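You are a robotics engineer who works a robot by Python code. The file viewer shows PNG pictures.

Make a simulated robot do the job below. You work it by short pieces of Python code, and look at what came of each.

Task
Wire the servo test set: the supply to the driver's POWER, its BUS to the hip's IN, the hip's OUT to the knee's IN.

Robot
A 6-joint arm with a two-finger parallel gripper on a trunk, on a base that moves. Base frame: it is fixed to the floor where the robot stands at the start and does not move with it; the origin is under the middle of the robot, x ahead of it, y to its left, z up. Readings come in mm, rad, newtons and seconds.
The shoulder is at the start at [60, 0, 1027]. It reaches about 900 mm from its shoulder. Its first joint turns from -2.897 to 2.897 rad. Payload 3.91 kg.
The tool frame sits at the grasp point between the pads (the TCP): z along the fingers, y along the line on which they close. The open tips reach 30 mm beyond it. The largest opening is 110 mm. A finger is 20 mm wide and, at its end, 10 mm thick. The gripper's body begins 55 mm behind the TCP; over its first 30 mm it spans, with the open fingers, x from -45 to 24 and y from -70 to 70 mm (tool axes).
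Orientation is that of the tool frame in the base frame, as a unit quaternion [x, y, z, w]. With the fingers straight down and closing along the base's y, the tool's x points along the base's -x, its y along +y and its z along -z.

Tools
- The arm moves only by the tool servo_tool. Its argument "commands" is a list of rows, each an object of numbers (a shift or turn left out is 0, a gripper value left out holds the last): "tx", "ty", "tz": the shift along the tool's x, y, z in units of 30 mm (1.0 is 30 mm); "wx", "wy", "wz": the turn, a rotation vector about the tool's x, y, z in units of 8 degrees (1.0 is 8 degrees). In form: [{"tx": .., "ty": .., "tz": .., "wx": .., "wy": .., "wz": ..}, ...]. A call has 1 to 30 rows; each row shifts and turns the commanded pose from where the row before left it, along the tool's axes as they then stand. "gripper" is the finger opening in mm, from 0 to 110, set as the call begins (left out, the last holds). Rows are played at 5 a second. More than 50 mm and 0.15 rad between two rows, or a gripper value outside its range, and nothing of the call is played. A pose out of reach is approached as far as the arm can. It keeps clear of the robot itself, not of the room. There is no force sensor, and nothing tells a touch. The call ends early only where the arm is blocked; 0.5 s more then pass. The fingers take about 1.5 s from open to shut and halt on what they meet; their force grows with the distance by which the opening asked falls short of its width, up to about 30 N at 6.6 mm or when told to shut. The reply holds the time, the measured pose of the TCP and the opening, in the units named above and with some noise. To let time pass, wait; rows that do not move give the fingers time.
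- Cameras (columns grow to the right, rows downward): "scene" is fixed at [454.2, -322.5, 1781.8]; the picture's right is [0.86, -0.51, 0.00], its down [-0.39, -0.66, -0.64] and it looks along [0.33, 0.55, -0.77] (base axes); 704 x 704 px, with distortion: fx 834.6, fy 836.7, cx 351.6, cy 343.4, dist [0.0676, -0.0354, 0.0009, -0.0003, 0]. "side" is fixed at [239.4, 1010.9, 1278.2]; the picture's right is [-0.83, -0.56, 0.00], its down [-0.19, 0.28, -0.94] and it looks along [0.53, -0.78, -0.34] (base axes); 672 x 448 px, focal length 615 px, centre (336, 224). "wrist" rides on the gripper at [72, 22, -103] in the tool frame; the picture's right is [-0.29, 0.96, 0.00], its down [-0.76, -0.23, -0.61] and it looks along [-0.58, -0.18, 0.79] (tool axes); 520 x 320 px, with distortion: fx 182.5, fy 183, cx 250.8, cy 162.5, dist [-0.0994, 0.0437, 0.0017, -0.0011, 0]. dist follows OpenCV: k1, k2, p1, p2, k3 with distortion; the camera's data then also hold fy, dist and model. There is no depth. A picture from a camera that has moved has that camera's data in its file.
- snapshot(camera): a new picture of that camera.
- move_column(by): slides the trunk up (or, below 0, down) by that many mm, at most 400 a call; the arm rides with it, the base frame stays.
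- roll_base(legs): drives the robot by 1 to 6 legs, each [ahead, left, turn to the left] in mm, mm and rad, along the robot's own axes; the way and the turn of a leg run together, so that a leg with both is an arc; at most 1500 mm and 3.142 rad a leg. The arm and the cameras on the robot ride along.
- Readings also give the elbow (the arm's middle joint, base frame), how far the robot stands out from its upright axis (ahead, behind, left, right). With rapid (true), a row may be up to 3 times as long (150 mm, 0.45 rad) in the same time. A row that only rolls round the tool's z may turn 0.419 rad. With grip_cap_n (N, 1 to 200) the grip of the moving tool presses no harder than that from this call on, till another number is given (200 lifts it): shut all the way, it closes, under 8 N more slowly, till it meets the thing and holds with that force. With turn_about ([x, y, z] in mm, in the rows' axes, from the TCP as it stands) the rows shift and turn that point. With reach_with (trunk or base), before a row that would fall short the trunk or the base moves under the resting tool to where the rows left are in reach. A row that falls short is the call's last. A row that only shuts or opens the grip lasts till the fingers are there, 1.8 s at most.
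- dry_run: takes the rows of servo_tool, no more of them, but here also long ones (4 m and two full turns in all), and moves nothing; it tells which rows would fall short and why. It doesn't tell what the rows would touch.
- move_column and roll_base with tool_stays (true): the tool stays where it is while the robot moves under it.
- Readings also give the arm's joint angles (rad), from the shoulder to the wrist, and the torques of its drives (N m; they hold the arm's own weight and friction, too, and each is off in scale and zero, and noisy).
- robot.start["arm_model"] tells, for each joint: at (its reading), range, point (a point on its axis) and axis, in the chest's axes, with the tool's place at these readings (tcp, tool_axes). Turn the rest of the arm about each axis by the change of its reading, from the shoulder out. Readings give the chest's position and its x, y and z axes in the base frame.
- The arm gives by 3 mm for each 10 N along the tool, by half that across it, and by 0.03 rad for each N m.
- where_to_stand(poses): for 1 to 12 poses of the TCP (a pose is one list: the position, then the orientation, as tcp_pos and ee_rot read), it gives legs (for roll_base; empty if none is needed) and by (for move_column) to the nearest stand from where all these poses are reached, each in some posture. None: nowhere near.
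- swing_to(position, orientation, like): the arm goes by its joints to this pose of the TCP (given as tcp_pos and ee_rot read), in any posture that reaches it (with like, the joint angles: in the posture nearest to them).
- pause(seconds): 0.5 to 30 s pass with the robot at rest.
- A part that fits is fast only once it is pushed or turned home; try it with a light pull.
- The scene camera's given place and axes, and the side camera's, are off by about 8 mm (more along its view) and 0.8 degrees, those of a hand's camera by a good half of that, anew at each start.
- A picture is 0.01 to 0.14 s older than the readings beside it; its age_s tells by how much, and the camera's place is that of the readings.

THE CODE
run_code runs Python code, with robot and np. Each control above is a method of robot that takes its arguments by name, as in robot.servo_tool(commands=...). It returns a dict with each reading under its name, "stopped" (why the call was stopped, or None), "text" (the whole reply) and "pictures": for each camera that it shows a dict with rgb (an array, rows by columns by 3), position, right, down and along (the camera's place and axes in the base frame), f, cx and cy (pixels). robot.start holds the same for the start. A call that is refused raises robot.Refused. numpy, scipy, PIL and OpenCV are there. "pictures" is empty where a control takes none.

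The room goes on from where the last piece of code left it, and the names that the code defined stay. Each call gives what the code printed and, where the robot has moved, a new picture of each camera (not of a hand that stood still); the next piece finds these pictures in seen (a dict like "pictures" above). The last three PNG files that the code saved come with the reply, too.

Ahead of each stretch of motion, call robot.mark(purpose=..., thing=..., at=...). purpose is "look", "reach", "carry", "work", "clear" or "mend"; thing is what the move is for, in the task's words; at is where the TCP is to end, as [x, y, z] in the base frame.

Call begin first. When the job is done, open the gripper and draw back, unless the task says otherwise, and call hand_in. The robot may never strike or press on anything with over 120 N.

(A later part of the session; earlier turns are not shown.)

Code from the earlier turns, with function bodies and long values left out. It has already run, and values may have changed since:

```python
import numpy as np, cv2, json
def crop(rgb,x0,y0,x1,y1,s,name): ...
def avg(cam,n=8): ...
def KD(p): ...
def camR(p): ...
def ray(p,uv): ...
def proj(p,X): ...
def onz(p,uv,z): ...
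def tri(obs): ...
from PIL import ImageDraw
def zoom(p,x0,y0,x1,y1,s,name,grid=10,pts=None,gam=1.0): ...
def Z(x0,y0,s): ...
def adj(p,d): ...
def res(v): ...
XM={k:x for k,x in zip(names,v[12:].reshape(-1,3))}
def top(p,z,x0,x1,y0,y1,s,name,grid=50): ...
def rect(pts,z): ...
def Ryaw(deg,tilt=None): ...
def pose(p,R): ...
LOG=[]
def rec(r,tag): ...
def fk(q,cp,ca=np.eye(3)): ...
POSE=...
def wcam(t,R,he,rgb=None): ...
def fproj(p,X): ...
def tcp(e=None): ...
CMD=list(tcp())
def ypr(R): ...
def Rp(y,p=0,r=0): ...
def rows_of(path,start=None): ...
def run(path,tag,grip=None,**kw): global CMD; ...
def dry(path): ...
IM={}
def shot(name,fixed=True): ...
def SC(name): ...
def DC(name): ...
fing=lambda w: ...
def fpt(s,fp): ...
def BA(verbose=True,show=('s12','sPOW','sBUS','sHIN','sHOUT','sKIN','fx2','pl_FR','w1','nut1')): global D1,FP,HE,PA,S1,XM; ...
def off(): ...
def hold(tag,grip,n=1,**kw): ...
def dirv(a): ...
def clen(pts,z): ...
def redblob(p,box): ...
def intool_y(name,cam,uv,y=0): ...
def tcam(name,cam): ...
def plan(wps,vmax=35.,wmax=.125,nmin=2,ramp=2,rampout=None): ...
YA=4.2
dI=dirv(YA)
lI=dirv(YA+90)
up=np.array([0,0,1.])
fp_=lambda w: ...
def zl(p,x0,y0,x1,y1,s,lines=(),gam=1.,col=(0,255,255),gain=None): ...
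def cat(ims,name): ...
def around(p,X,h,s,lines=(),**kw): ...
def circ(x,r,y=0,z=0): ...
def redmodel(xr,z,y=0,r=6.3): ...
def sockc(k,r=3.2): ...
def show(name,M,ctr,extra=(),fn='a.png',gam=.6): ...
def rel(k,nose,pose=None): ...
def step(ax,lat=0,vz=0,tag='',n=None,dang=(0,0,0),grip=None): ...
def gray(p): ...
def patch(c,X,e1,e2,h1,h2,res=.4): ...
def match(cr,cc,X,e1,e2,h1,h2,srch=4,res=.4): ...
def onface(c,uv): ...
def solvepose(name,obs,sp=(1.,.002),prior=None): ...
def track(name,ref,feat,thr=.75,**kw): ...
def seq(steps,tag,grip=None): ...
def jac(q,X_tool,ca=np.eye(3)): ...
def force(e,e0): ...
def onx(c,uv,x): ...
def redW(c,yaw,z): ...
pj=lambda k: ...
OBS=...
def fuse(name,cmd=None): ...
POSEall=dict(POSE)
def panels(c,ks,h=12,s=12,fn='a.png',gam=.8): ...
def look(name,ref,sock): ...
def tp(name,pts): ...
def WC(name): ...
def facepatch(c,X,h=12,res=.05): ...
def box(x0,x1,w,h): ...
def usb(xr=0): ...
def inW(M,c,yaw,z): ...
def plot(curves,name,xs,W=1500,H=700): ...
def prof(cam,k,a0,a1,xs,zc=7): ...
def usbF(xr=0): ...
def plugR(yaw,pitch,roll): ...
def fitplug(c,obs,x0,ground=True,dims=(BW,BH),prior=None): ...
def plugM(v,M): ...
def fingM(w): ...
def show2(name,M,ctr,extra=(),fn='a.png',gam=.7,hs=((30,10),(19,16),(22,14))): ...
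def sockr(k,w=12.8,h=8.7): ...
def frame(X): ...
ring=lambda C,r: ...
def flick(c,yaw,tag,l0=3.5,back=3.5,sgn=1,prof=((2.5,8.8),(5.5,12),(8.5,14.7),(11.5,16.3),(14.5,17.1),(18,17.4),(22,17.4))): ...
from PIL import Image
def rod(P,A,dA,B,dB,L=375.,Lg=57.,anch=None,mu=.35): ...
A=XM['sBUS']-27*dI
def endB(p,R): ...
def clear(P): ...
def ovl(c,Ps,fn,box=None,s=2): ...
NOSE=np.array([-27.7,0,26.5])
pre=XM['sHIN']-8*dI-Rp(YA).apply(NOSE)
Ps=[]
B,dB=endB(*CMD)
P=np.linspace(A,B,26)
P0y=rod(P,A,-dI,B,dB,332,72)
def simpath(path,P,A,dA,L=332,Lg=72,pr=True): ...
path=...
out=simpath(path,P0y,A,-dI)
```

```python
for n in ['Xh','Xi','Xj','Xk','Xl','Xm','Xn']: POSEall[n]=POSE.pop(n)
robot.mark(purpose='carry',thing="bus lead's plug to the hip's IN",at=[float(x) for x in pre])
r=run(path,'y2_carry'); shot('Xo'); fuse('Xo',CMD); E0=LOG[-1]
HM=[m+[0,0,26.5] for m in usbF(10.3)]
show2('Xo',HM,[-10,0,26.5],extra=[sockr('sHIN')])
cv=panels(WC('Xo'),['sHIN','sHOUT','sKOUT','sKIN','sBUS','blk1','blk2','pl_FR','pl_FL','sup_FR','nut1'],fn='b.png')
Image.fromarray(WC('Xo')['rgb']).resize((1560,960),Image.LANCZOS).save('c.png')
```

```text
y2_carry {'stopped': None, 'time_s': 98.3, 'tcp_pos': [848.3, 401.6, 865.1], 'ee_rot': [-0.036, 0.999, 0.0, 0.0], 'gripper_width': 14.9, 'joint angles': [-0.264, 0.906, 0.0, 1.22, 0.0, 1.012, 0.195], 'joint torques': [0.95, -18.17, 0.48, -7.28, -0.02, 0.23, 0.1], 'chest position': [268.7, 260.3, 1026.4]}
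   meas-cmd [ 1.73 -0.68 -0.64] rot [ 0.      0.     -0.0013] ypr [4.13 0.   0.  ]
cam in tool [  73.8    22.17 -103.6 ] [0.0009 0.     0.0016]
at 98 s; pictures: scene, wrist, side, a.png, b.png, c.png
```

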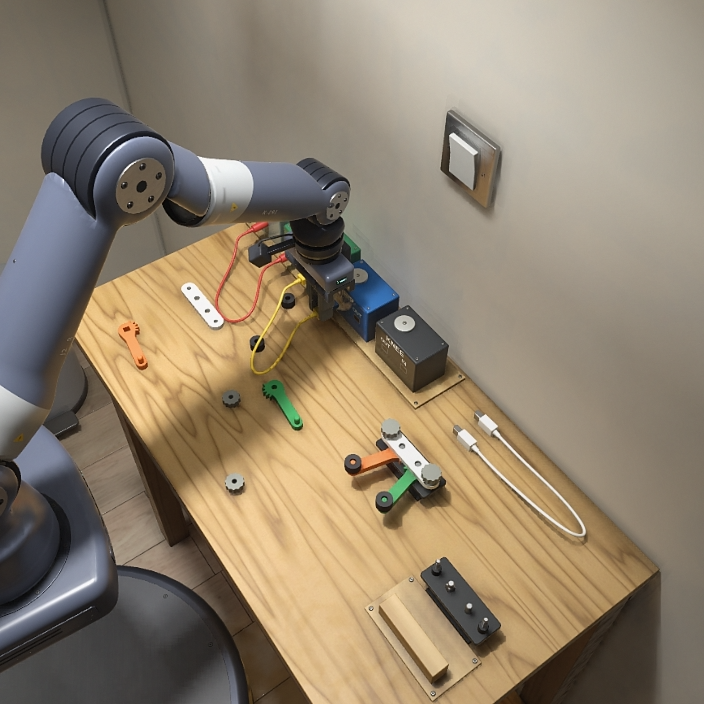

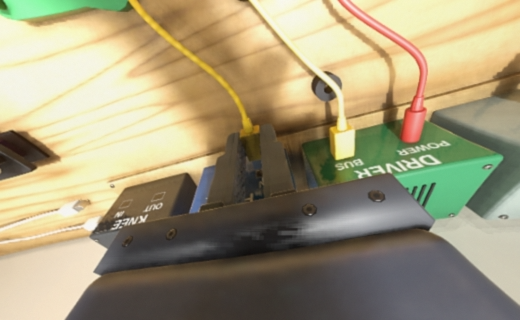

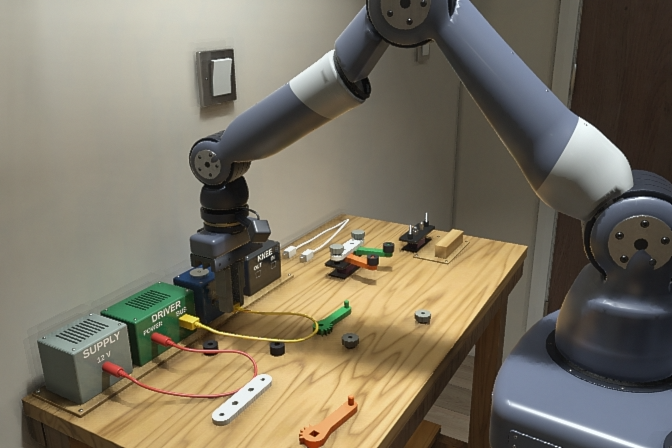

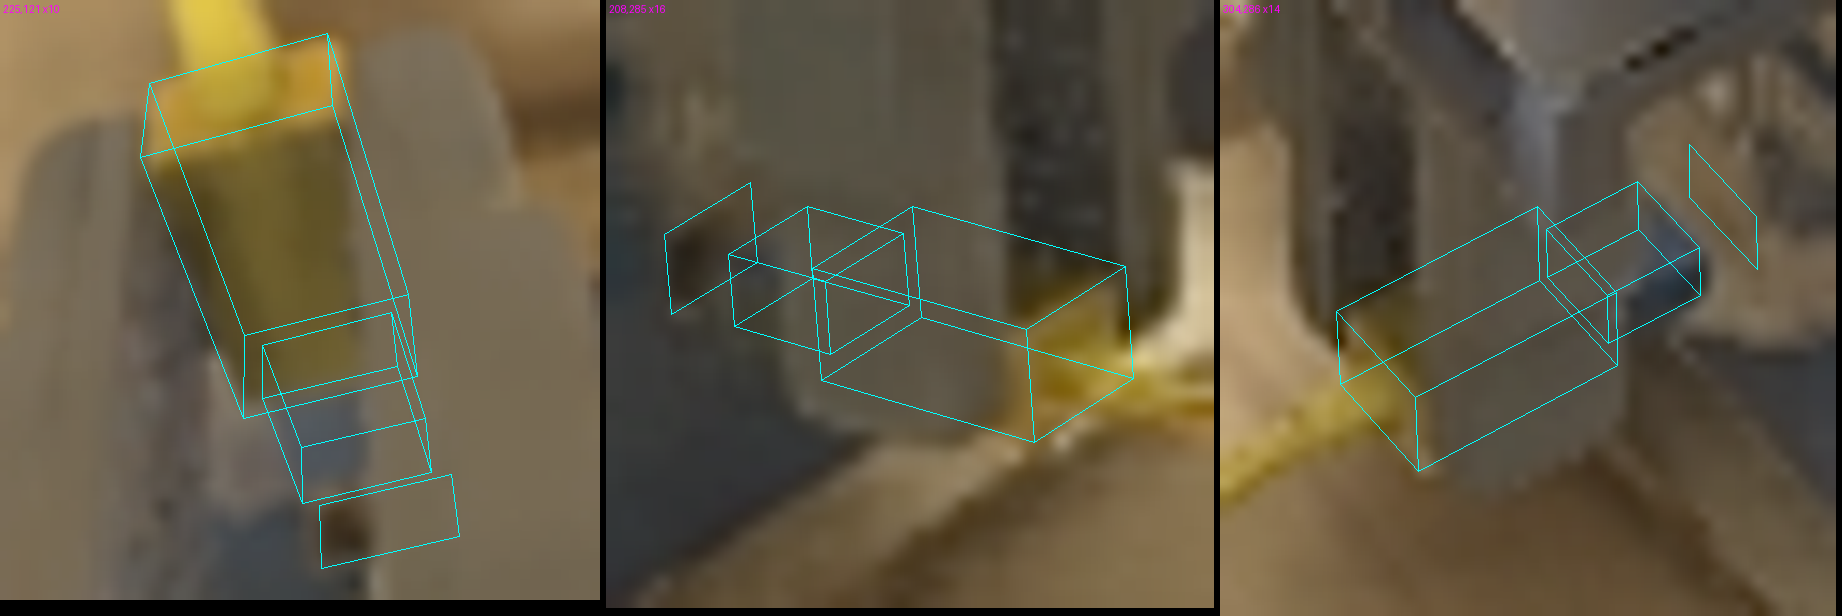

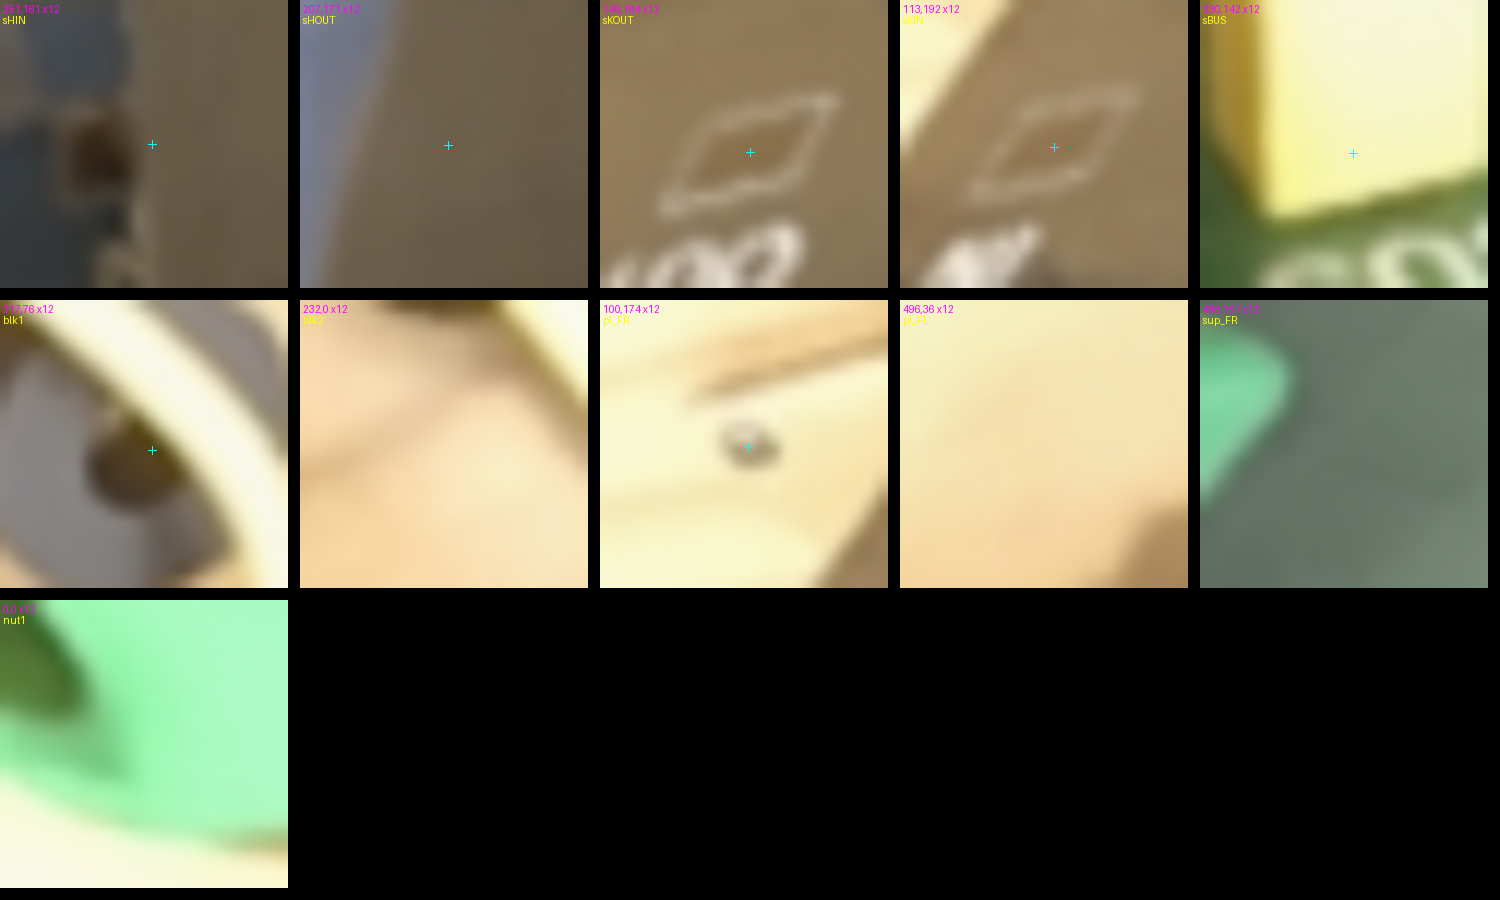

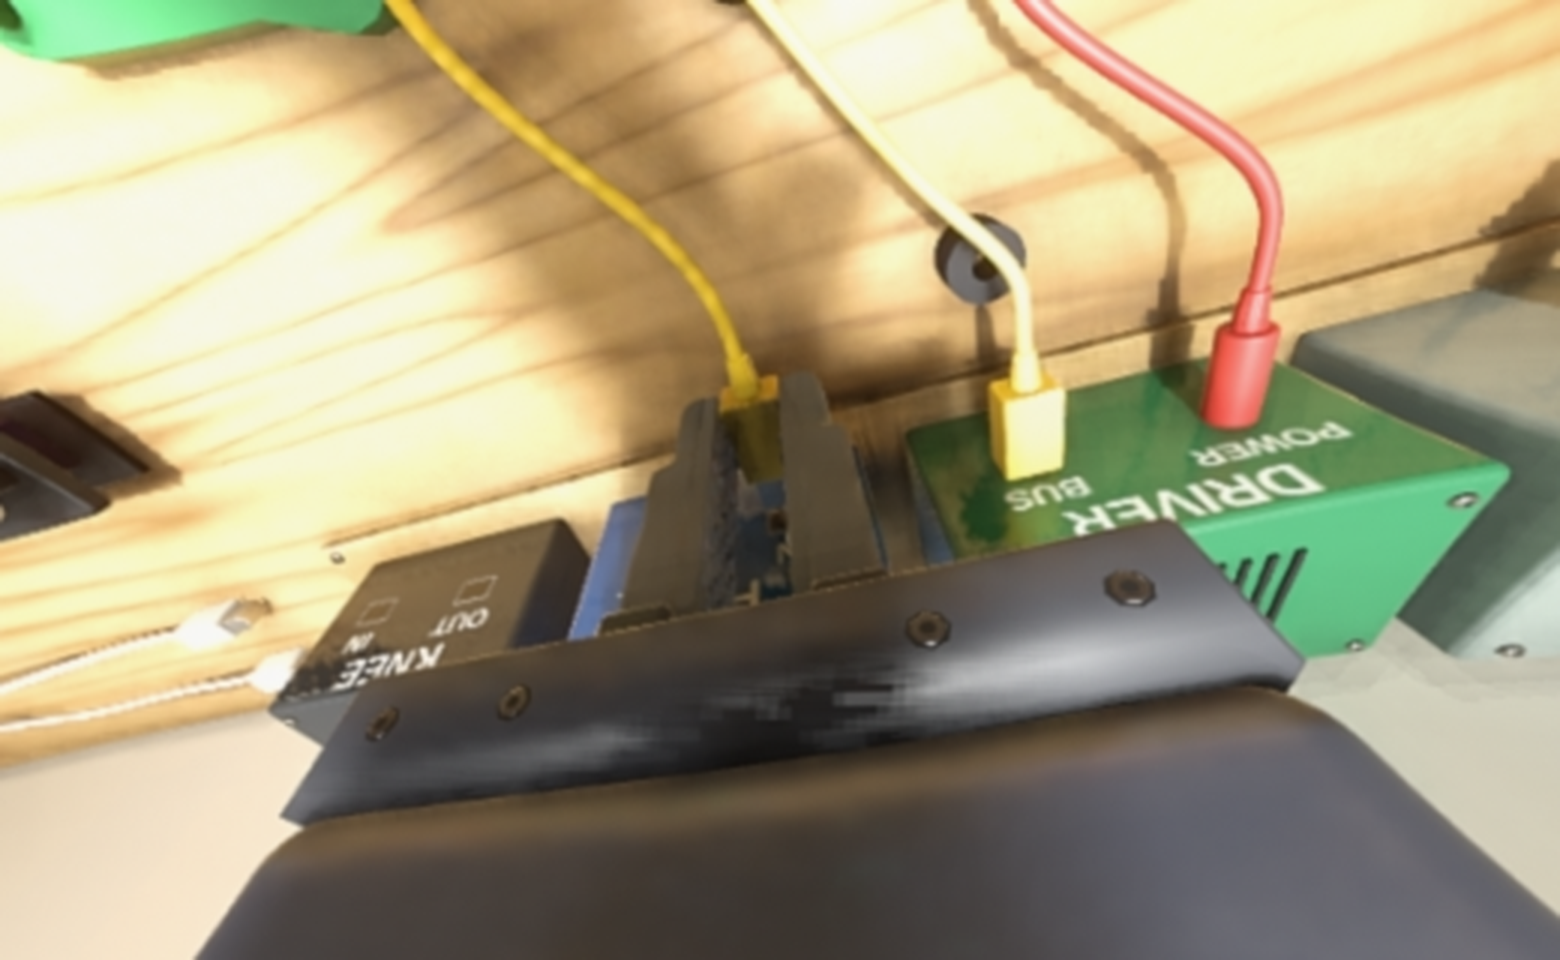

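```python
for k,x,y,sg in[('sKOUT',752,150,.3),('sKIN',1055,143,.35),('pl_FR',750,446,.35)]: OBS.append(('Xo',k,cv(k,x,y),sg))
cv=panels(WC('Xo'),['drv_FL','drv_BL','sup_BR','blk1','kne_BR'],fn='b.png')
print({k:[o[0] for o in OBS if o[1]==k] for k in ['sHIN','sHOUT','sKOUT','sKIN','drv_FL','drv_BL','sup_BR','blk1','pl_FR']})
X=tp('Xo',[[-10,0,26.5]])
cat([around(cc,X,*h,[],gam=.55) for cc,h in zip((WC('Xo'),DC('Xo'),SC('Xo')),((30,10),(19,16),(22,14)))],'a.png')
```

```text
{'sHIN': ['S', 'D', 'Wa', 'We', 'Wm', 'Wo', 'Xa'], 'sHOUT': ['S', 'D', 'Wa', 'We', 'Wm', 'Wo', 'Xa'], 'sKOUT': ['S', 'D', 'Wo', 'Xa', 'Xo'], 'sKIN': ['S', 'D', 'Xa', 'Xo'], 'drv_FL': ['S', 'D'], 'drv_BL': ['S', 'D'], 'sup_BR': ['S', 'D'], 'blk1': ['S', 'D', 'Wa', 'We', 'Wo'], 'pl_FR': ['S', 'D', 'Xa', 'Xo']}
at 98 s; pictures: b.png, a.png
```

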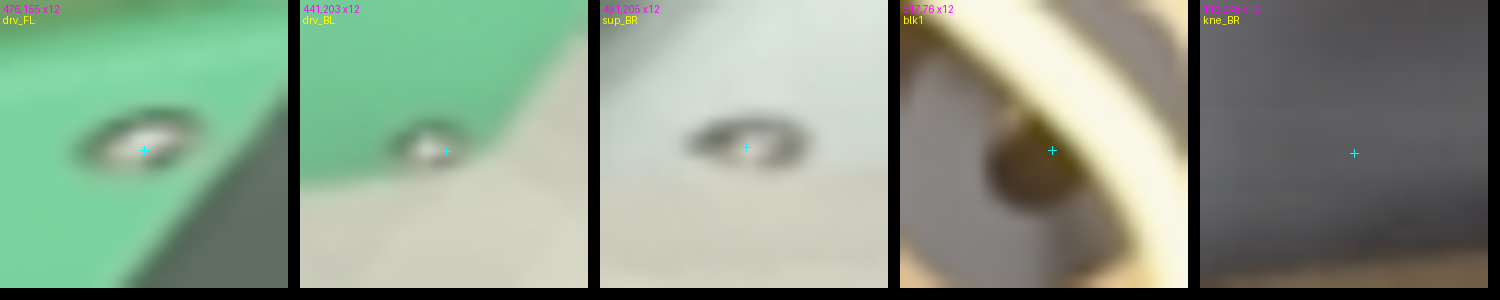

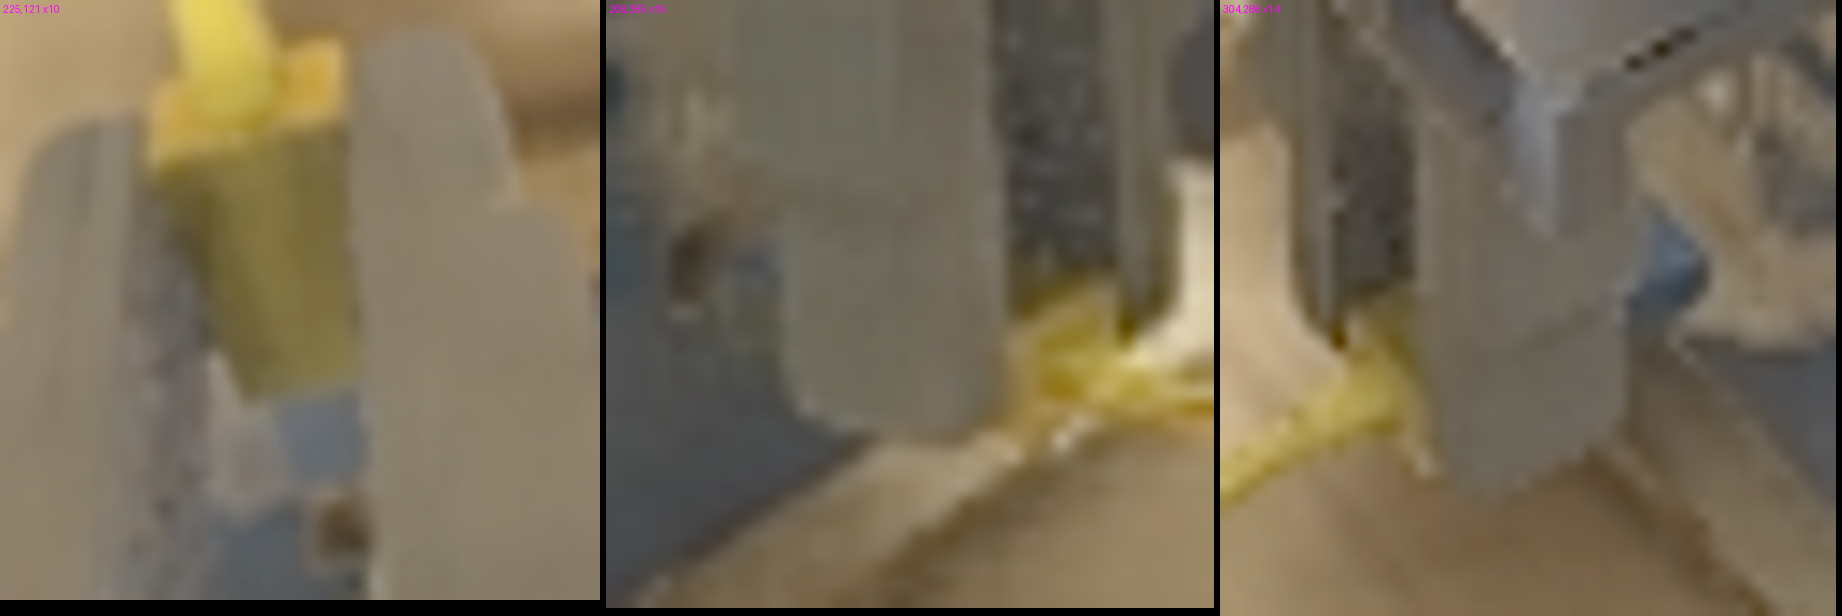

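```python
for k,x,y,sg in[('drv_FL',140,143,.4),('drv_BL',428,145,.4),('sup_BR',750,143,.4),('blk1',1036,163,.5)]: OBS.append(('Xo',k,cv(k,x,y),sg))
BA(False); print(rel('sHIN',NOSE,PA['Xo']).round(2), ypr(PA['Xo'][1]).round(2), (PA['Xo'][0]-CMD[0]).round(2), XM['sHIN'].round(2))
def wz(name,M=(),gam=.6): return zl(WC(name),232,118,272,182,14,[tp(name,m) for m in M],gam=gam)
cat([wz('Xa'),wz('Xo'),wz('Xn')],'a.png')
cat([wz('Xa',[m+[0,0,26.8] for m in usbF(7.8)]),wz('Xo',HM),wz('Xn',HM)],'b.png')
```

```text
[-7.41  0.17  0.16] [ 4.11  0.01 -0.01] [0.6  0.22 0.16] [882.19 404.86 839.23]
at 98 s; pictures: a.png, b.png
```

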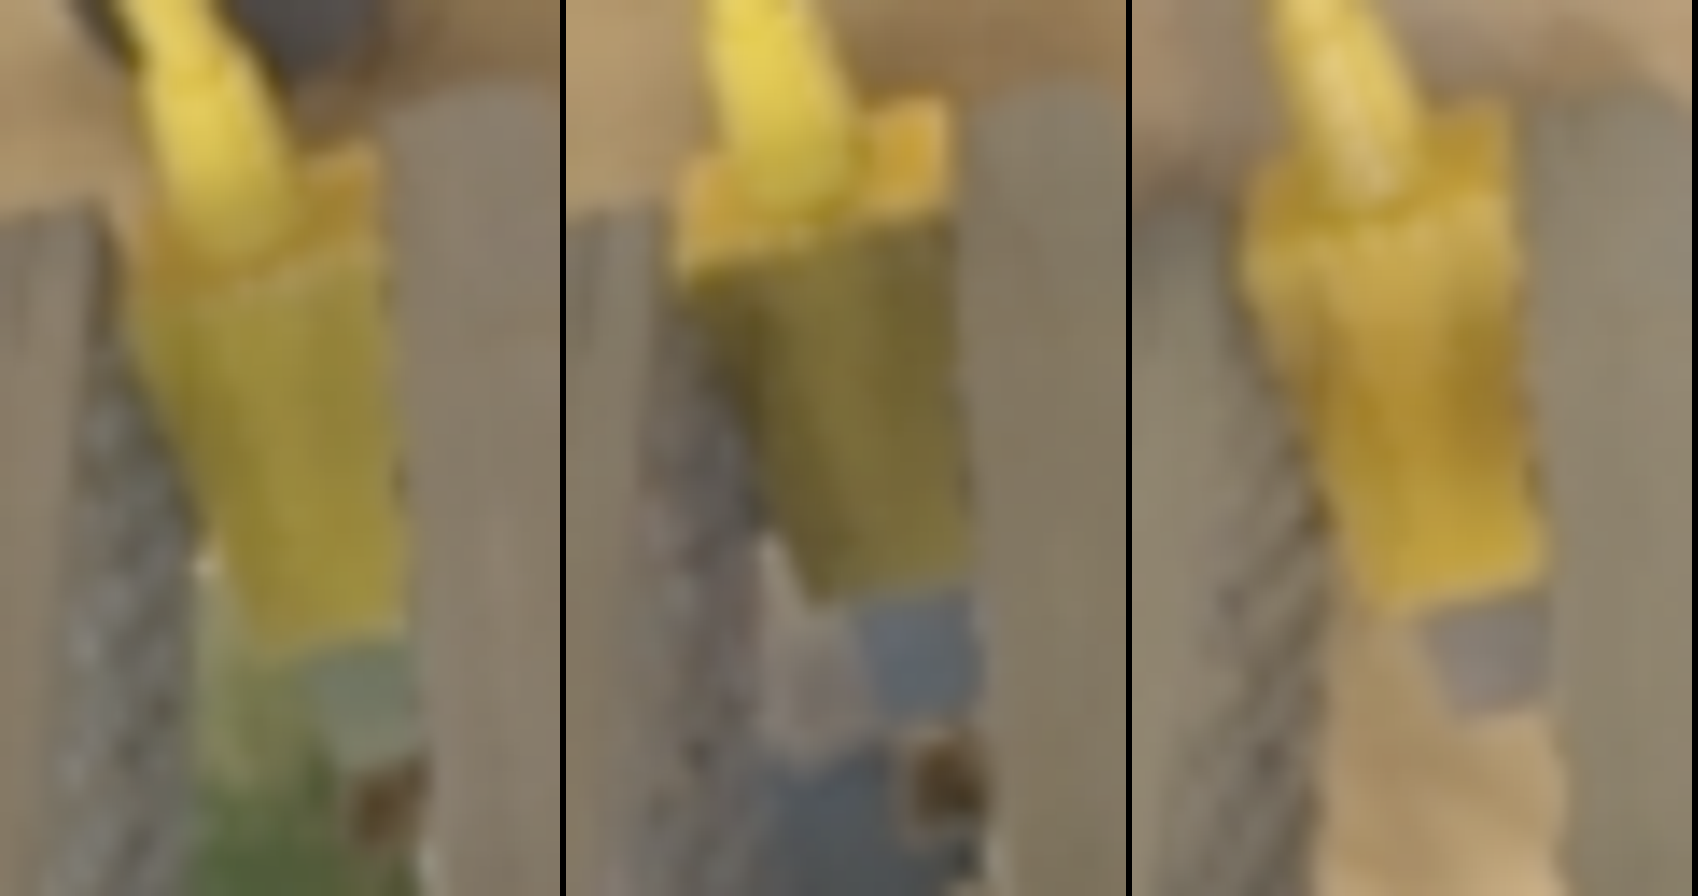

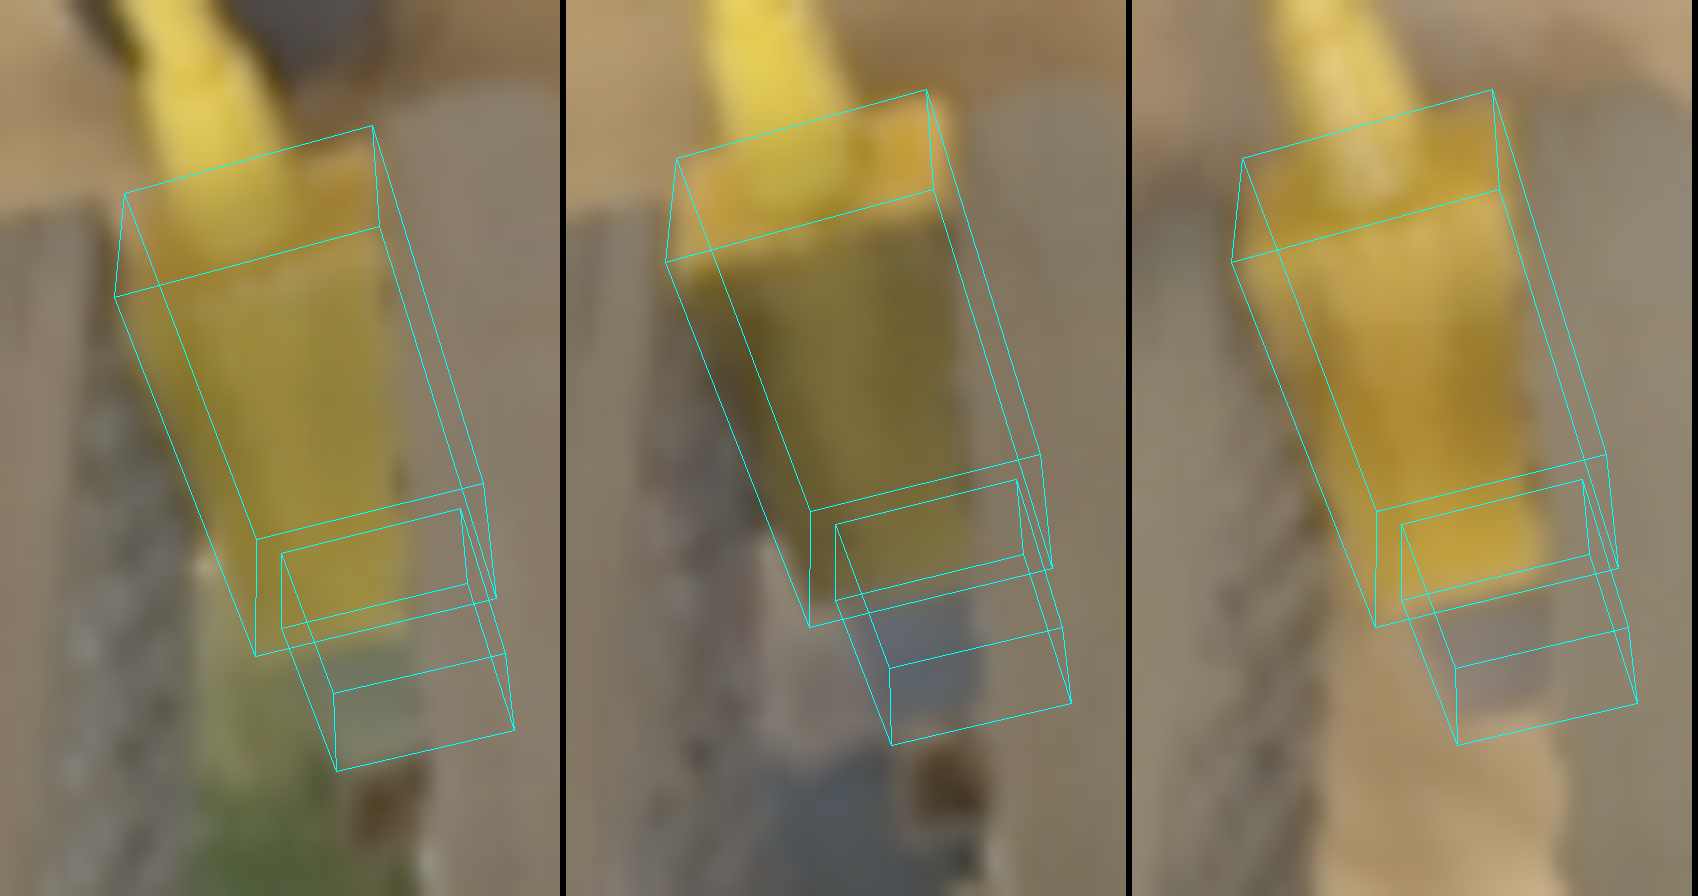

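```python
IM['Xo']['D']=avg('side',14); IM['Xo']['S']=avg('scene',12)
def plugT(xr,zr,pd):
    c,s=np.cos(np.radians(pd)),np.sin(np.radians(pd)); return [np.c_[xr+m[:,0]*c+m[:,2]*s,m[:,1],zr-m[:,0]*s+m[:,2]*c] for m in usbF(0)]
def rect(name,cam,x0,x1,z0,z1,y=0,s=14,gam=.55,M=()):
    # view re-projected on the tool's x-z plane at tool y
    xs=np.arange(x0,x1,1/s); zs=np.arange(z0,z1,1/s); Xg,Zg=np.meshgrid(xs,zs); Pw=tp(name,np.c_[Xg.ravel(),np.full(Xg.size,y),Zg.ravel()]); uv=fproj(cam,Pw).reshape(*Xg.shape,2).astype('f4')
    im=cv2.remap(np.asarray(cam['rgb'],'f4'),uv[...,0],uv[...,1],cv2.INTER_CUBIC); im=Image.fromarray((255*np.clip(im/255,0,1)**gam).astype('u1')); d=ImageDraw.Draw(im)
    for x in range(int(np.ceil(x0/5))*5,int(x1),5): d.line([((x-x0)*s,0),((x-x0)*s,8)],fill=(0,255,255)); d.text(((x-x0)*s+2,8),str(x),fill=(0,255,255))
    for z in range(int(np.ceil(z0/5))*5,int(z1),5): d.line([(0,(z-z0)*s),(8,(z-z0)*s)],fill=(0,255,255)); d.text((10,(z-z0)*s-4),str(z),fill=(0,255,255))
    for x in range(int(np.ceil(x0/5))*5,int(x1),5):
        for z in range(int(np.ceil(z0/5))*5,int(z1),5): d.ellipse([(x-x0)*s-1,(z-z0)*s-1,(x-x0)*s+1,(z-z0)*s+1],fill=(0,255,255))
    return im
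import cv2
def vcat(ims,fn):
    o=Image.new('RGB',(max(i.width for i in ims),sum(i.height+4 for i in ims))); y=0
    for i in ims: o.paste(i,(0,y)); y+=i.height+4
    o.save(fn)
vcat([rect(n,DC(n),-45,30,8,42,y=6,s=16) for n in('Xa','Xo')],'a.png')
vcat([rect(n,SC(n),-45,30,8,42,y=-6,s=16) for n in('Xa','Xo')],'b.png')
```

```text
at 98 s; pictures: a.png, b.png
```

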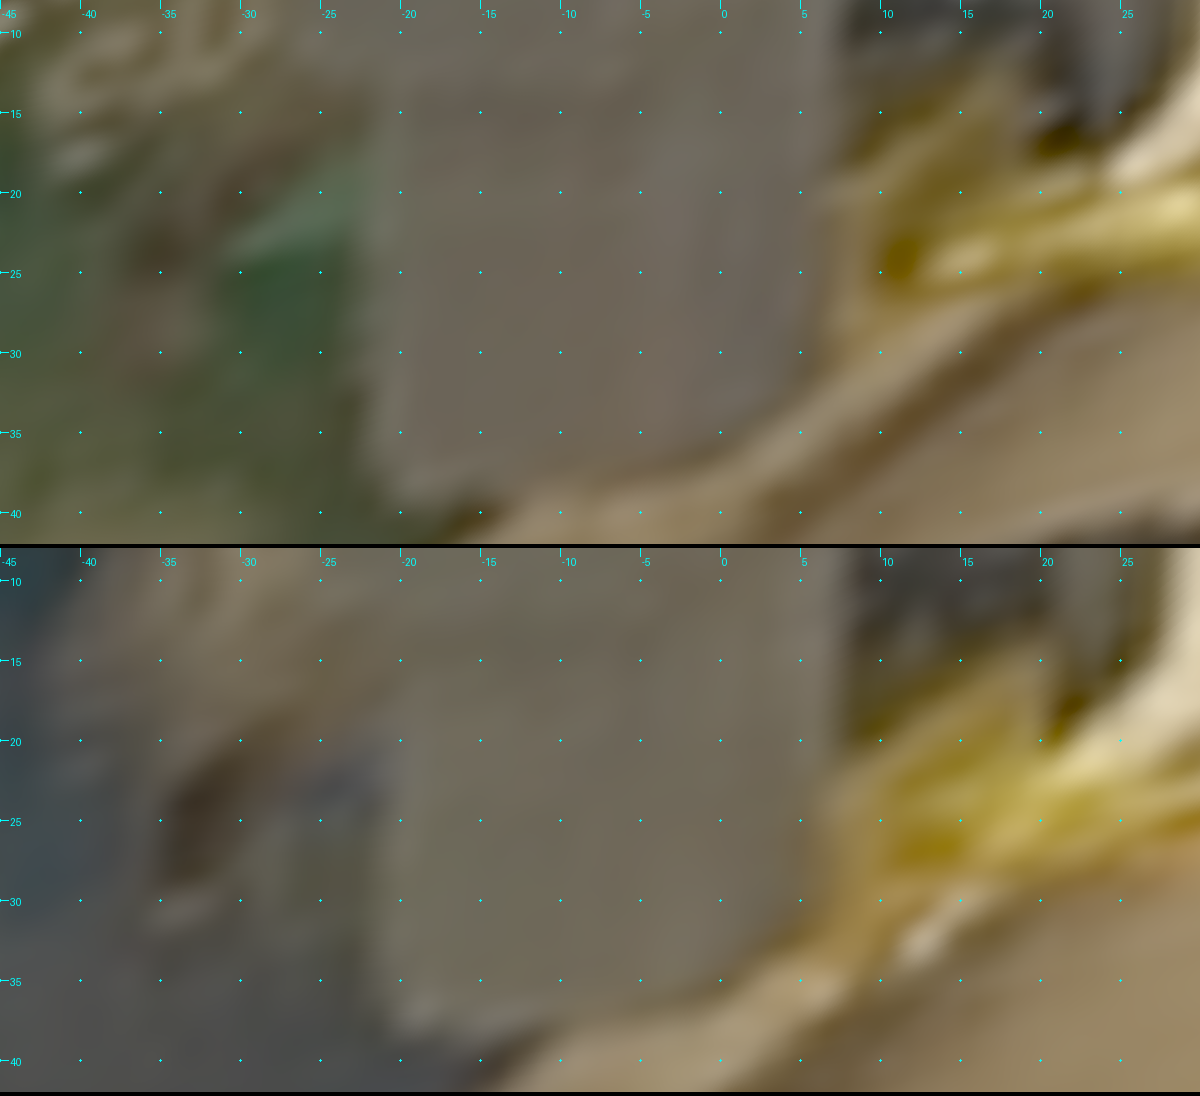

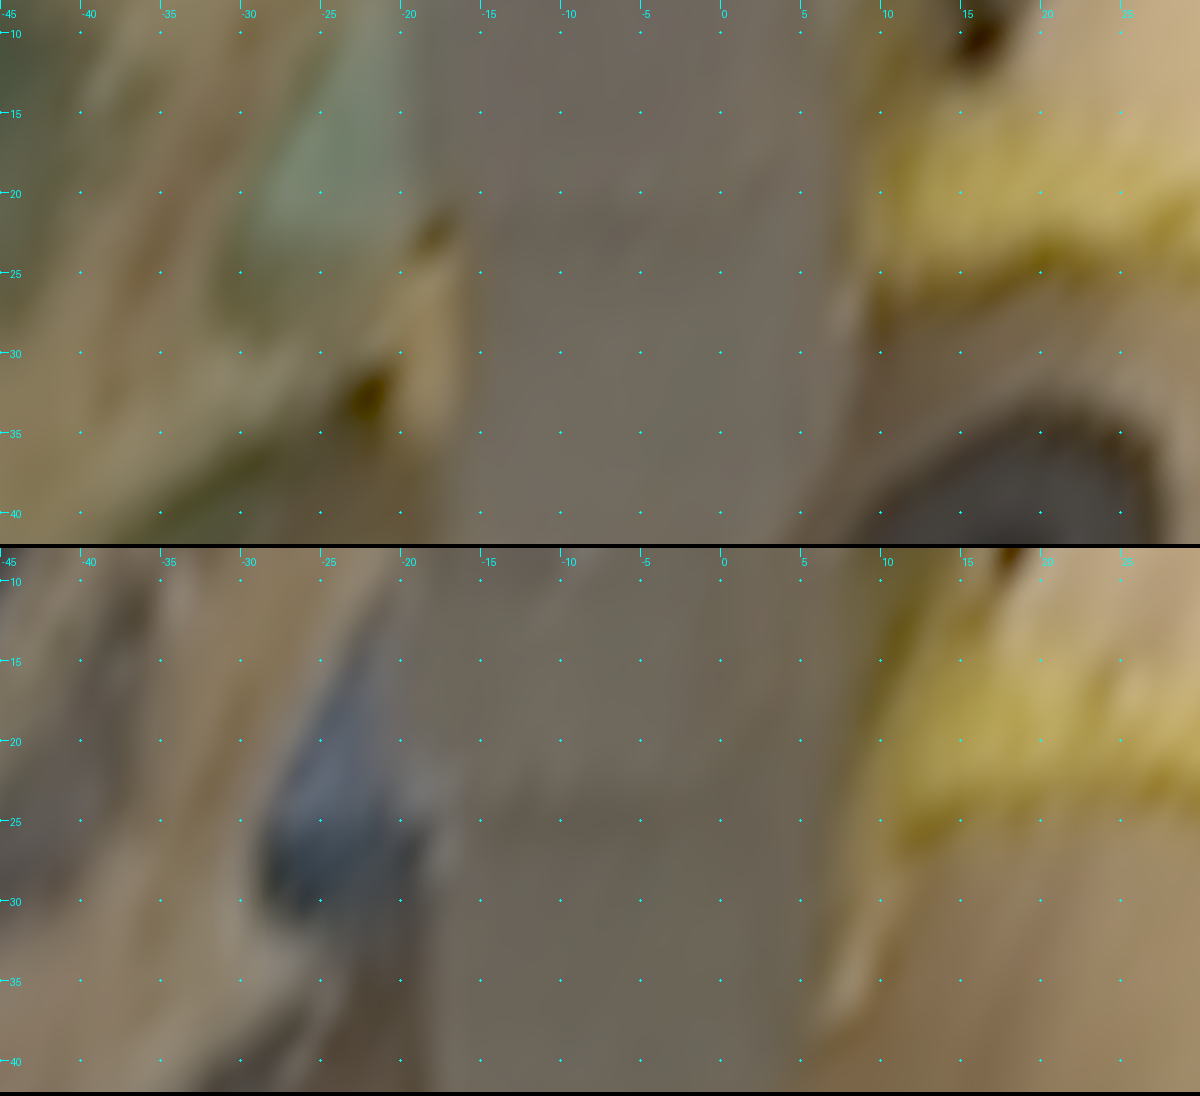

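```python
NOSE=np.array([-27.8,0,28.55]); HM=plugT(10.2,28.0,.85)
c=WC('Xo'); ex=np.array(dI)
FEAT=[(XM['sKOUT'],lI,up,9,7),(XM['sKIN'],lI,up,9,7),(onface(c,(349,165)),lI,up,11,5),(onface(c,(424,148)),lI,up,16,5),(onface(c,(153,208)),lI,up,11,5),(XM['drv_FL'],dI,lI,3,3),(XM['sup_BR'],dI,lI,4,4),(XM['pl_FR'],dI,lI,6,6),(XM['blk1']-4*lI+3*dI,dI,lI,7,7)]
r0=rel('sHIN',NOSE,PA['Xo']); print(r0, (PA['Xo'][0]-CMD[0]))
robot.mark(purpose='carry',thing="bus lead's plug to the hip's IN",at=[float(x) for x in CMD[0]+6.2*dI-r0[2]*up])
seq([(3.4,-.1,-r0[2]*.8),(6.2,-.15,-r0[2])],'y2_near')
look('Xp','Xo','sHIN'); print(force(LOG[-1],E0))
show2('Xp',HM,[-20,0,27],extra=[sockr('sHIN')],gam=.55,hs=((20,15),(14,21),(14,21)))
```

```text
[-7.31240981  0.16610057 -1.88630769] [0.59523261 0.22437861 0.16287373]
y2_near {'stopped': None, 'time_s': 99.0, 'tcp_pos': [851.1, 403.8, 867.4], 'ee_rot': [-0.036, 0.999, 0.0, 0.0], 'gripper_width': 14.9, 'joint angles': [-0.264, 0.915, 0.0, 1.197, 0.0, 1.028, 0.195], 'joint torques': [0.76, -18.31, 0.12, -7.98, -0.08, 0.11, 0.1], 'chest position': [268.8, 260.3, 1026.4]}
   meas-cmd [-1.66  1.22 -0.22] rot [ 0.      0.     -0.0013] ypr [4.13 0.   0.  ]
cam in tool [  71.69   20.71 -103.2 ] [0.0011 0.0007 0.0007]
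scores [0.9, 0.9, 0.91, 0.97, 0.95, 0.96, 0, 0.94, 0.96]
Xp vis-read [ 1.1601 -0.1122  0.2286  0.0005 -0.0003  0.0006] res px [[-0.08, 0.1], [0.05, -0.05], [0.1, -0.08], [0.06, -0.05], [0.05, -0.03], [-0.01, 0.08], [-0.01, -0.02], [-0.24, 0.08]]
REL [-2.13  1.02 -0.15] true-cmd [-0.42  1.14  0.01] ypr [ 4.16 -0.02  0.03]
[0.6 0.2 0.4]
at 99 s; pictures: scene, wrist, side, a.png
```

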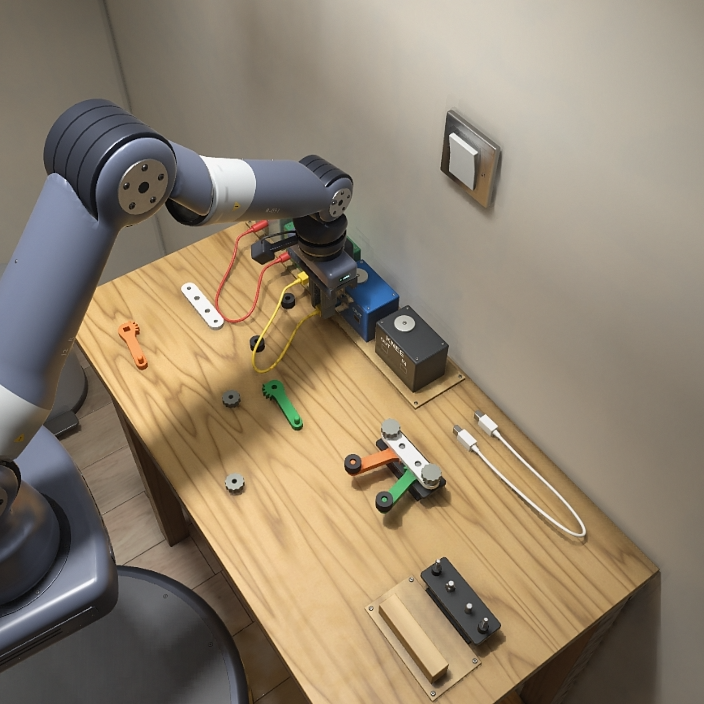

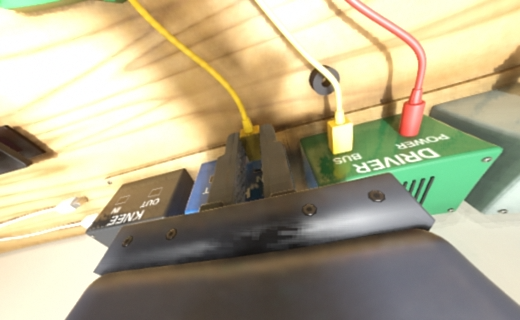

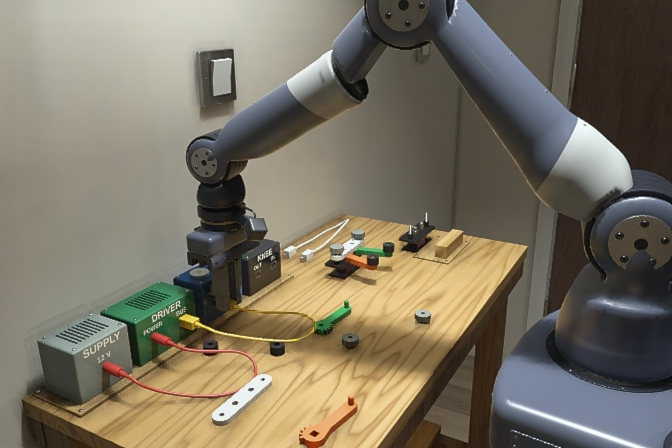

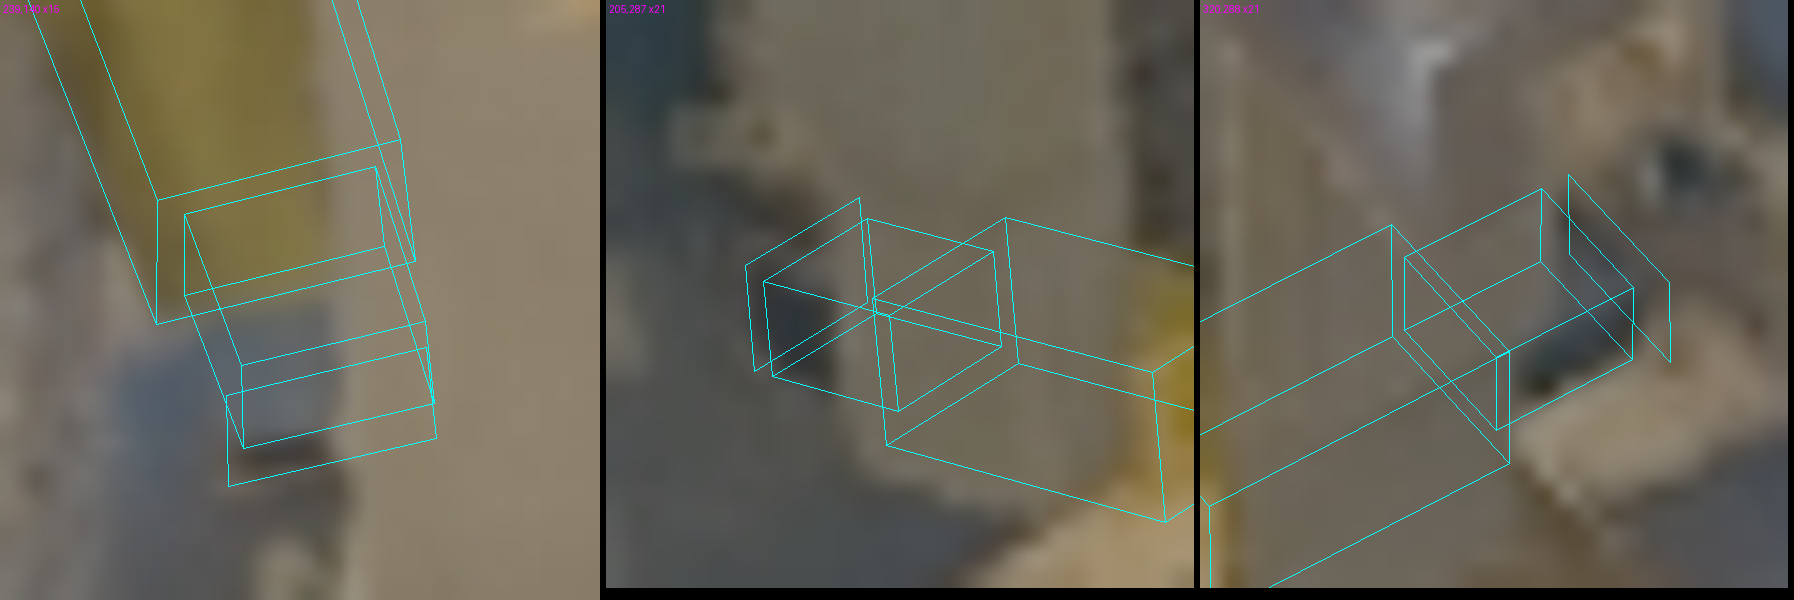

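```python
seq([(1.0,-.9,.1)],'y2_align')
look('Xq','Xo','sHIN'); print(force(LOG[-1],E0))
show2('Xq',HM,[-20,0,27],extra=[sockr('sHIN')],gam=.55,hs=((20,15),(14,21),(14,21)))
for e in LOG[-22:]: print({k:e[k] for k in e if k in('tag','time_s','tcp_pos')})
```

```text
y2_align {'stopped': None, 'time_s': 99.5, 'tcp_pos': [853.1, 402.2, 868.9], 'ee_rot': [-0.036, 0.999, 0.0, 0.0], 'gripper_width': 14.9, 'joint angles': [-0.262, 0.913, 0.0, 1.196, 0.0, 1.031, 0.192], 'joint torques': [0.73, -17.41, 0.23, -8.4, -0.1, 0.19, 0.08], 'chest position': [268.8, 260.3, 1026.4]}
   meas-cmd [-0.73  0.44  1.18] rot [ 0.      0.     -0.0013] ypr [4.13 0.   0.  ]
cam in tool [  73.45   21.34 -103.  ] [ 0.0006 -0.0007 -0.    ]
scores [0.92, 0.93, 0.94, 0.98, 0.94, 0.95, 0, 0.95, 0.92]
Xq vis-read [-0.2179 -0.0997 -0.2132  0.0001 -0.0005  0.    ] res px [[0.0, -0.0], [-0.17, 0.05], [0.13, -0.14], [0.15, -0.09], [0.07, -0.1], [-0.03, 0.11], [0.06, -0.0], [-0.49, 0.19]]
REL [-1.62 -0.64  0.92] true-cmd [-0.92  0.41  0.96] ypr [ 4.13 -0.03  0.  ]
[ 0.6  0.1 -0.4]
{'time_s': 58.0, 'tcp_pos': [821.2, 0.6, 832.6], 'tag': 'downY1'}
{'time_s': 58.6, 'tcp_pos': [821.3, 1.0, 832.9], 'tag': 'gripY1'}
{'time_s': 64.0, 'tcp_pos': [708.8, 199.3, 1218.4], 'tag': 'liftY1'}
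{'time_s': 71.3, 'tcp_pos': [839.2, 473.9, 866.2], 'tag': 'carryY1'}
{'time_s': 72.3, 'tcp_pos': [842.9, 473.3, 867.9], 'tag': 'mouthY1'}
{'time_s': 73.3, 'tcp_pos': [846.9, 474.8, 865.5], 'tag': 'mouth2Y1'}
{'time_s': 74.2, 'tcp_pos': [851.2, 472.7, 866.5], 'tag': 'in1Y1'}
{'time_s': 75.4, 'tcp_pos': [858.1, 473.3, 866.4], 'tag': 'in2Y1'}
{'time_s': 76.0, 'tcp_pos': [858.5, 473.5, 866.4], 'tag': 'in3Y1'}
{'time_s': 77.4, 'tcp_pos': [857.7, 474.1, 865.7], 'tag': 'pullY1'}
{'time_s': 78.6, 'tcp_pos': [857.3, 473.9, 866.0], 'tag': 'relY1'}
{'time_s': 83.7, 'tcp_pos': [705.9, 188.4, 859.0], 'tag': 'preY2'}
{'time_s': 86.0, 'tcp_pos': [733.4, 181.0, 850.1], 'tag': 'flickY3'}
{'time_s': 87.3, 'tcp_pos': [741.6, 178.2, 843.5], 'tag': 'flickY4'}
{'time_s': 88.1, 'tcp_pos': [736.1, 180.3, 844.8], 'tag': 'backY2'}
{'time_s': 89.6, 'tcp_pos': [741.8, 178.6, 846.3], 'tag': 'flatY2'}
{'time_s': 90.9, 'tcp_pos': [717.5, 187.8, 857.0], 'tag': 'offY2'}
{'time_s': 92.6, 'tcp_pos': [721.5, 189.1, 835.4], 'tag': 'downY2'}
{'time_s': 93.1, 'tcp_pos': [722.0, 187.6, 834.8], 'tag': 'gripY2'}
{'time_s': 98.3, 'tcp_pos': [848.3, 401.6, 865.1], 'tag': 'y2_carry'}
{'time_s': 99.0, 'tcp_pos': [851.1, 403.8, 867.4], 'tag': 'y2_near'}
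{'time_s': 99.5, 'tcp_pos': [853.1, 402.2, 868.9], 'tag': 'y2_align'}
at 100 s; pictures: scene, wrist, side, a.png
```

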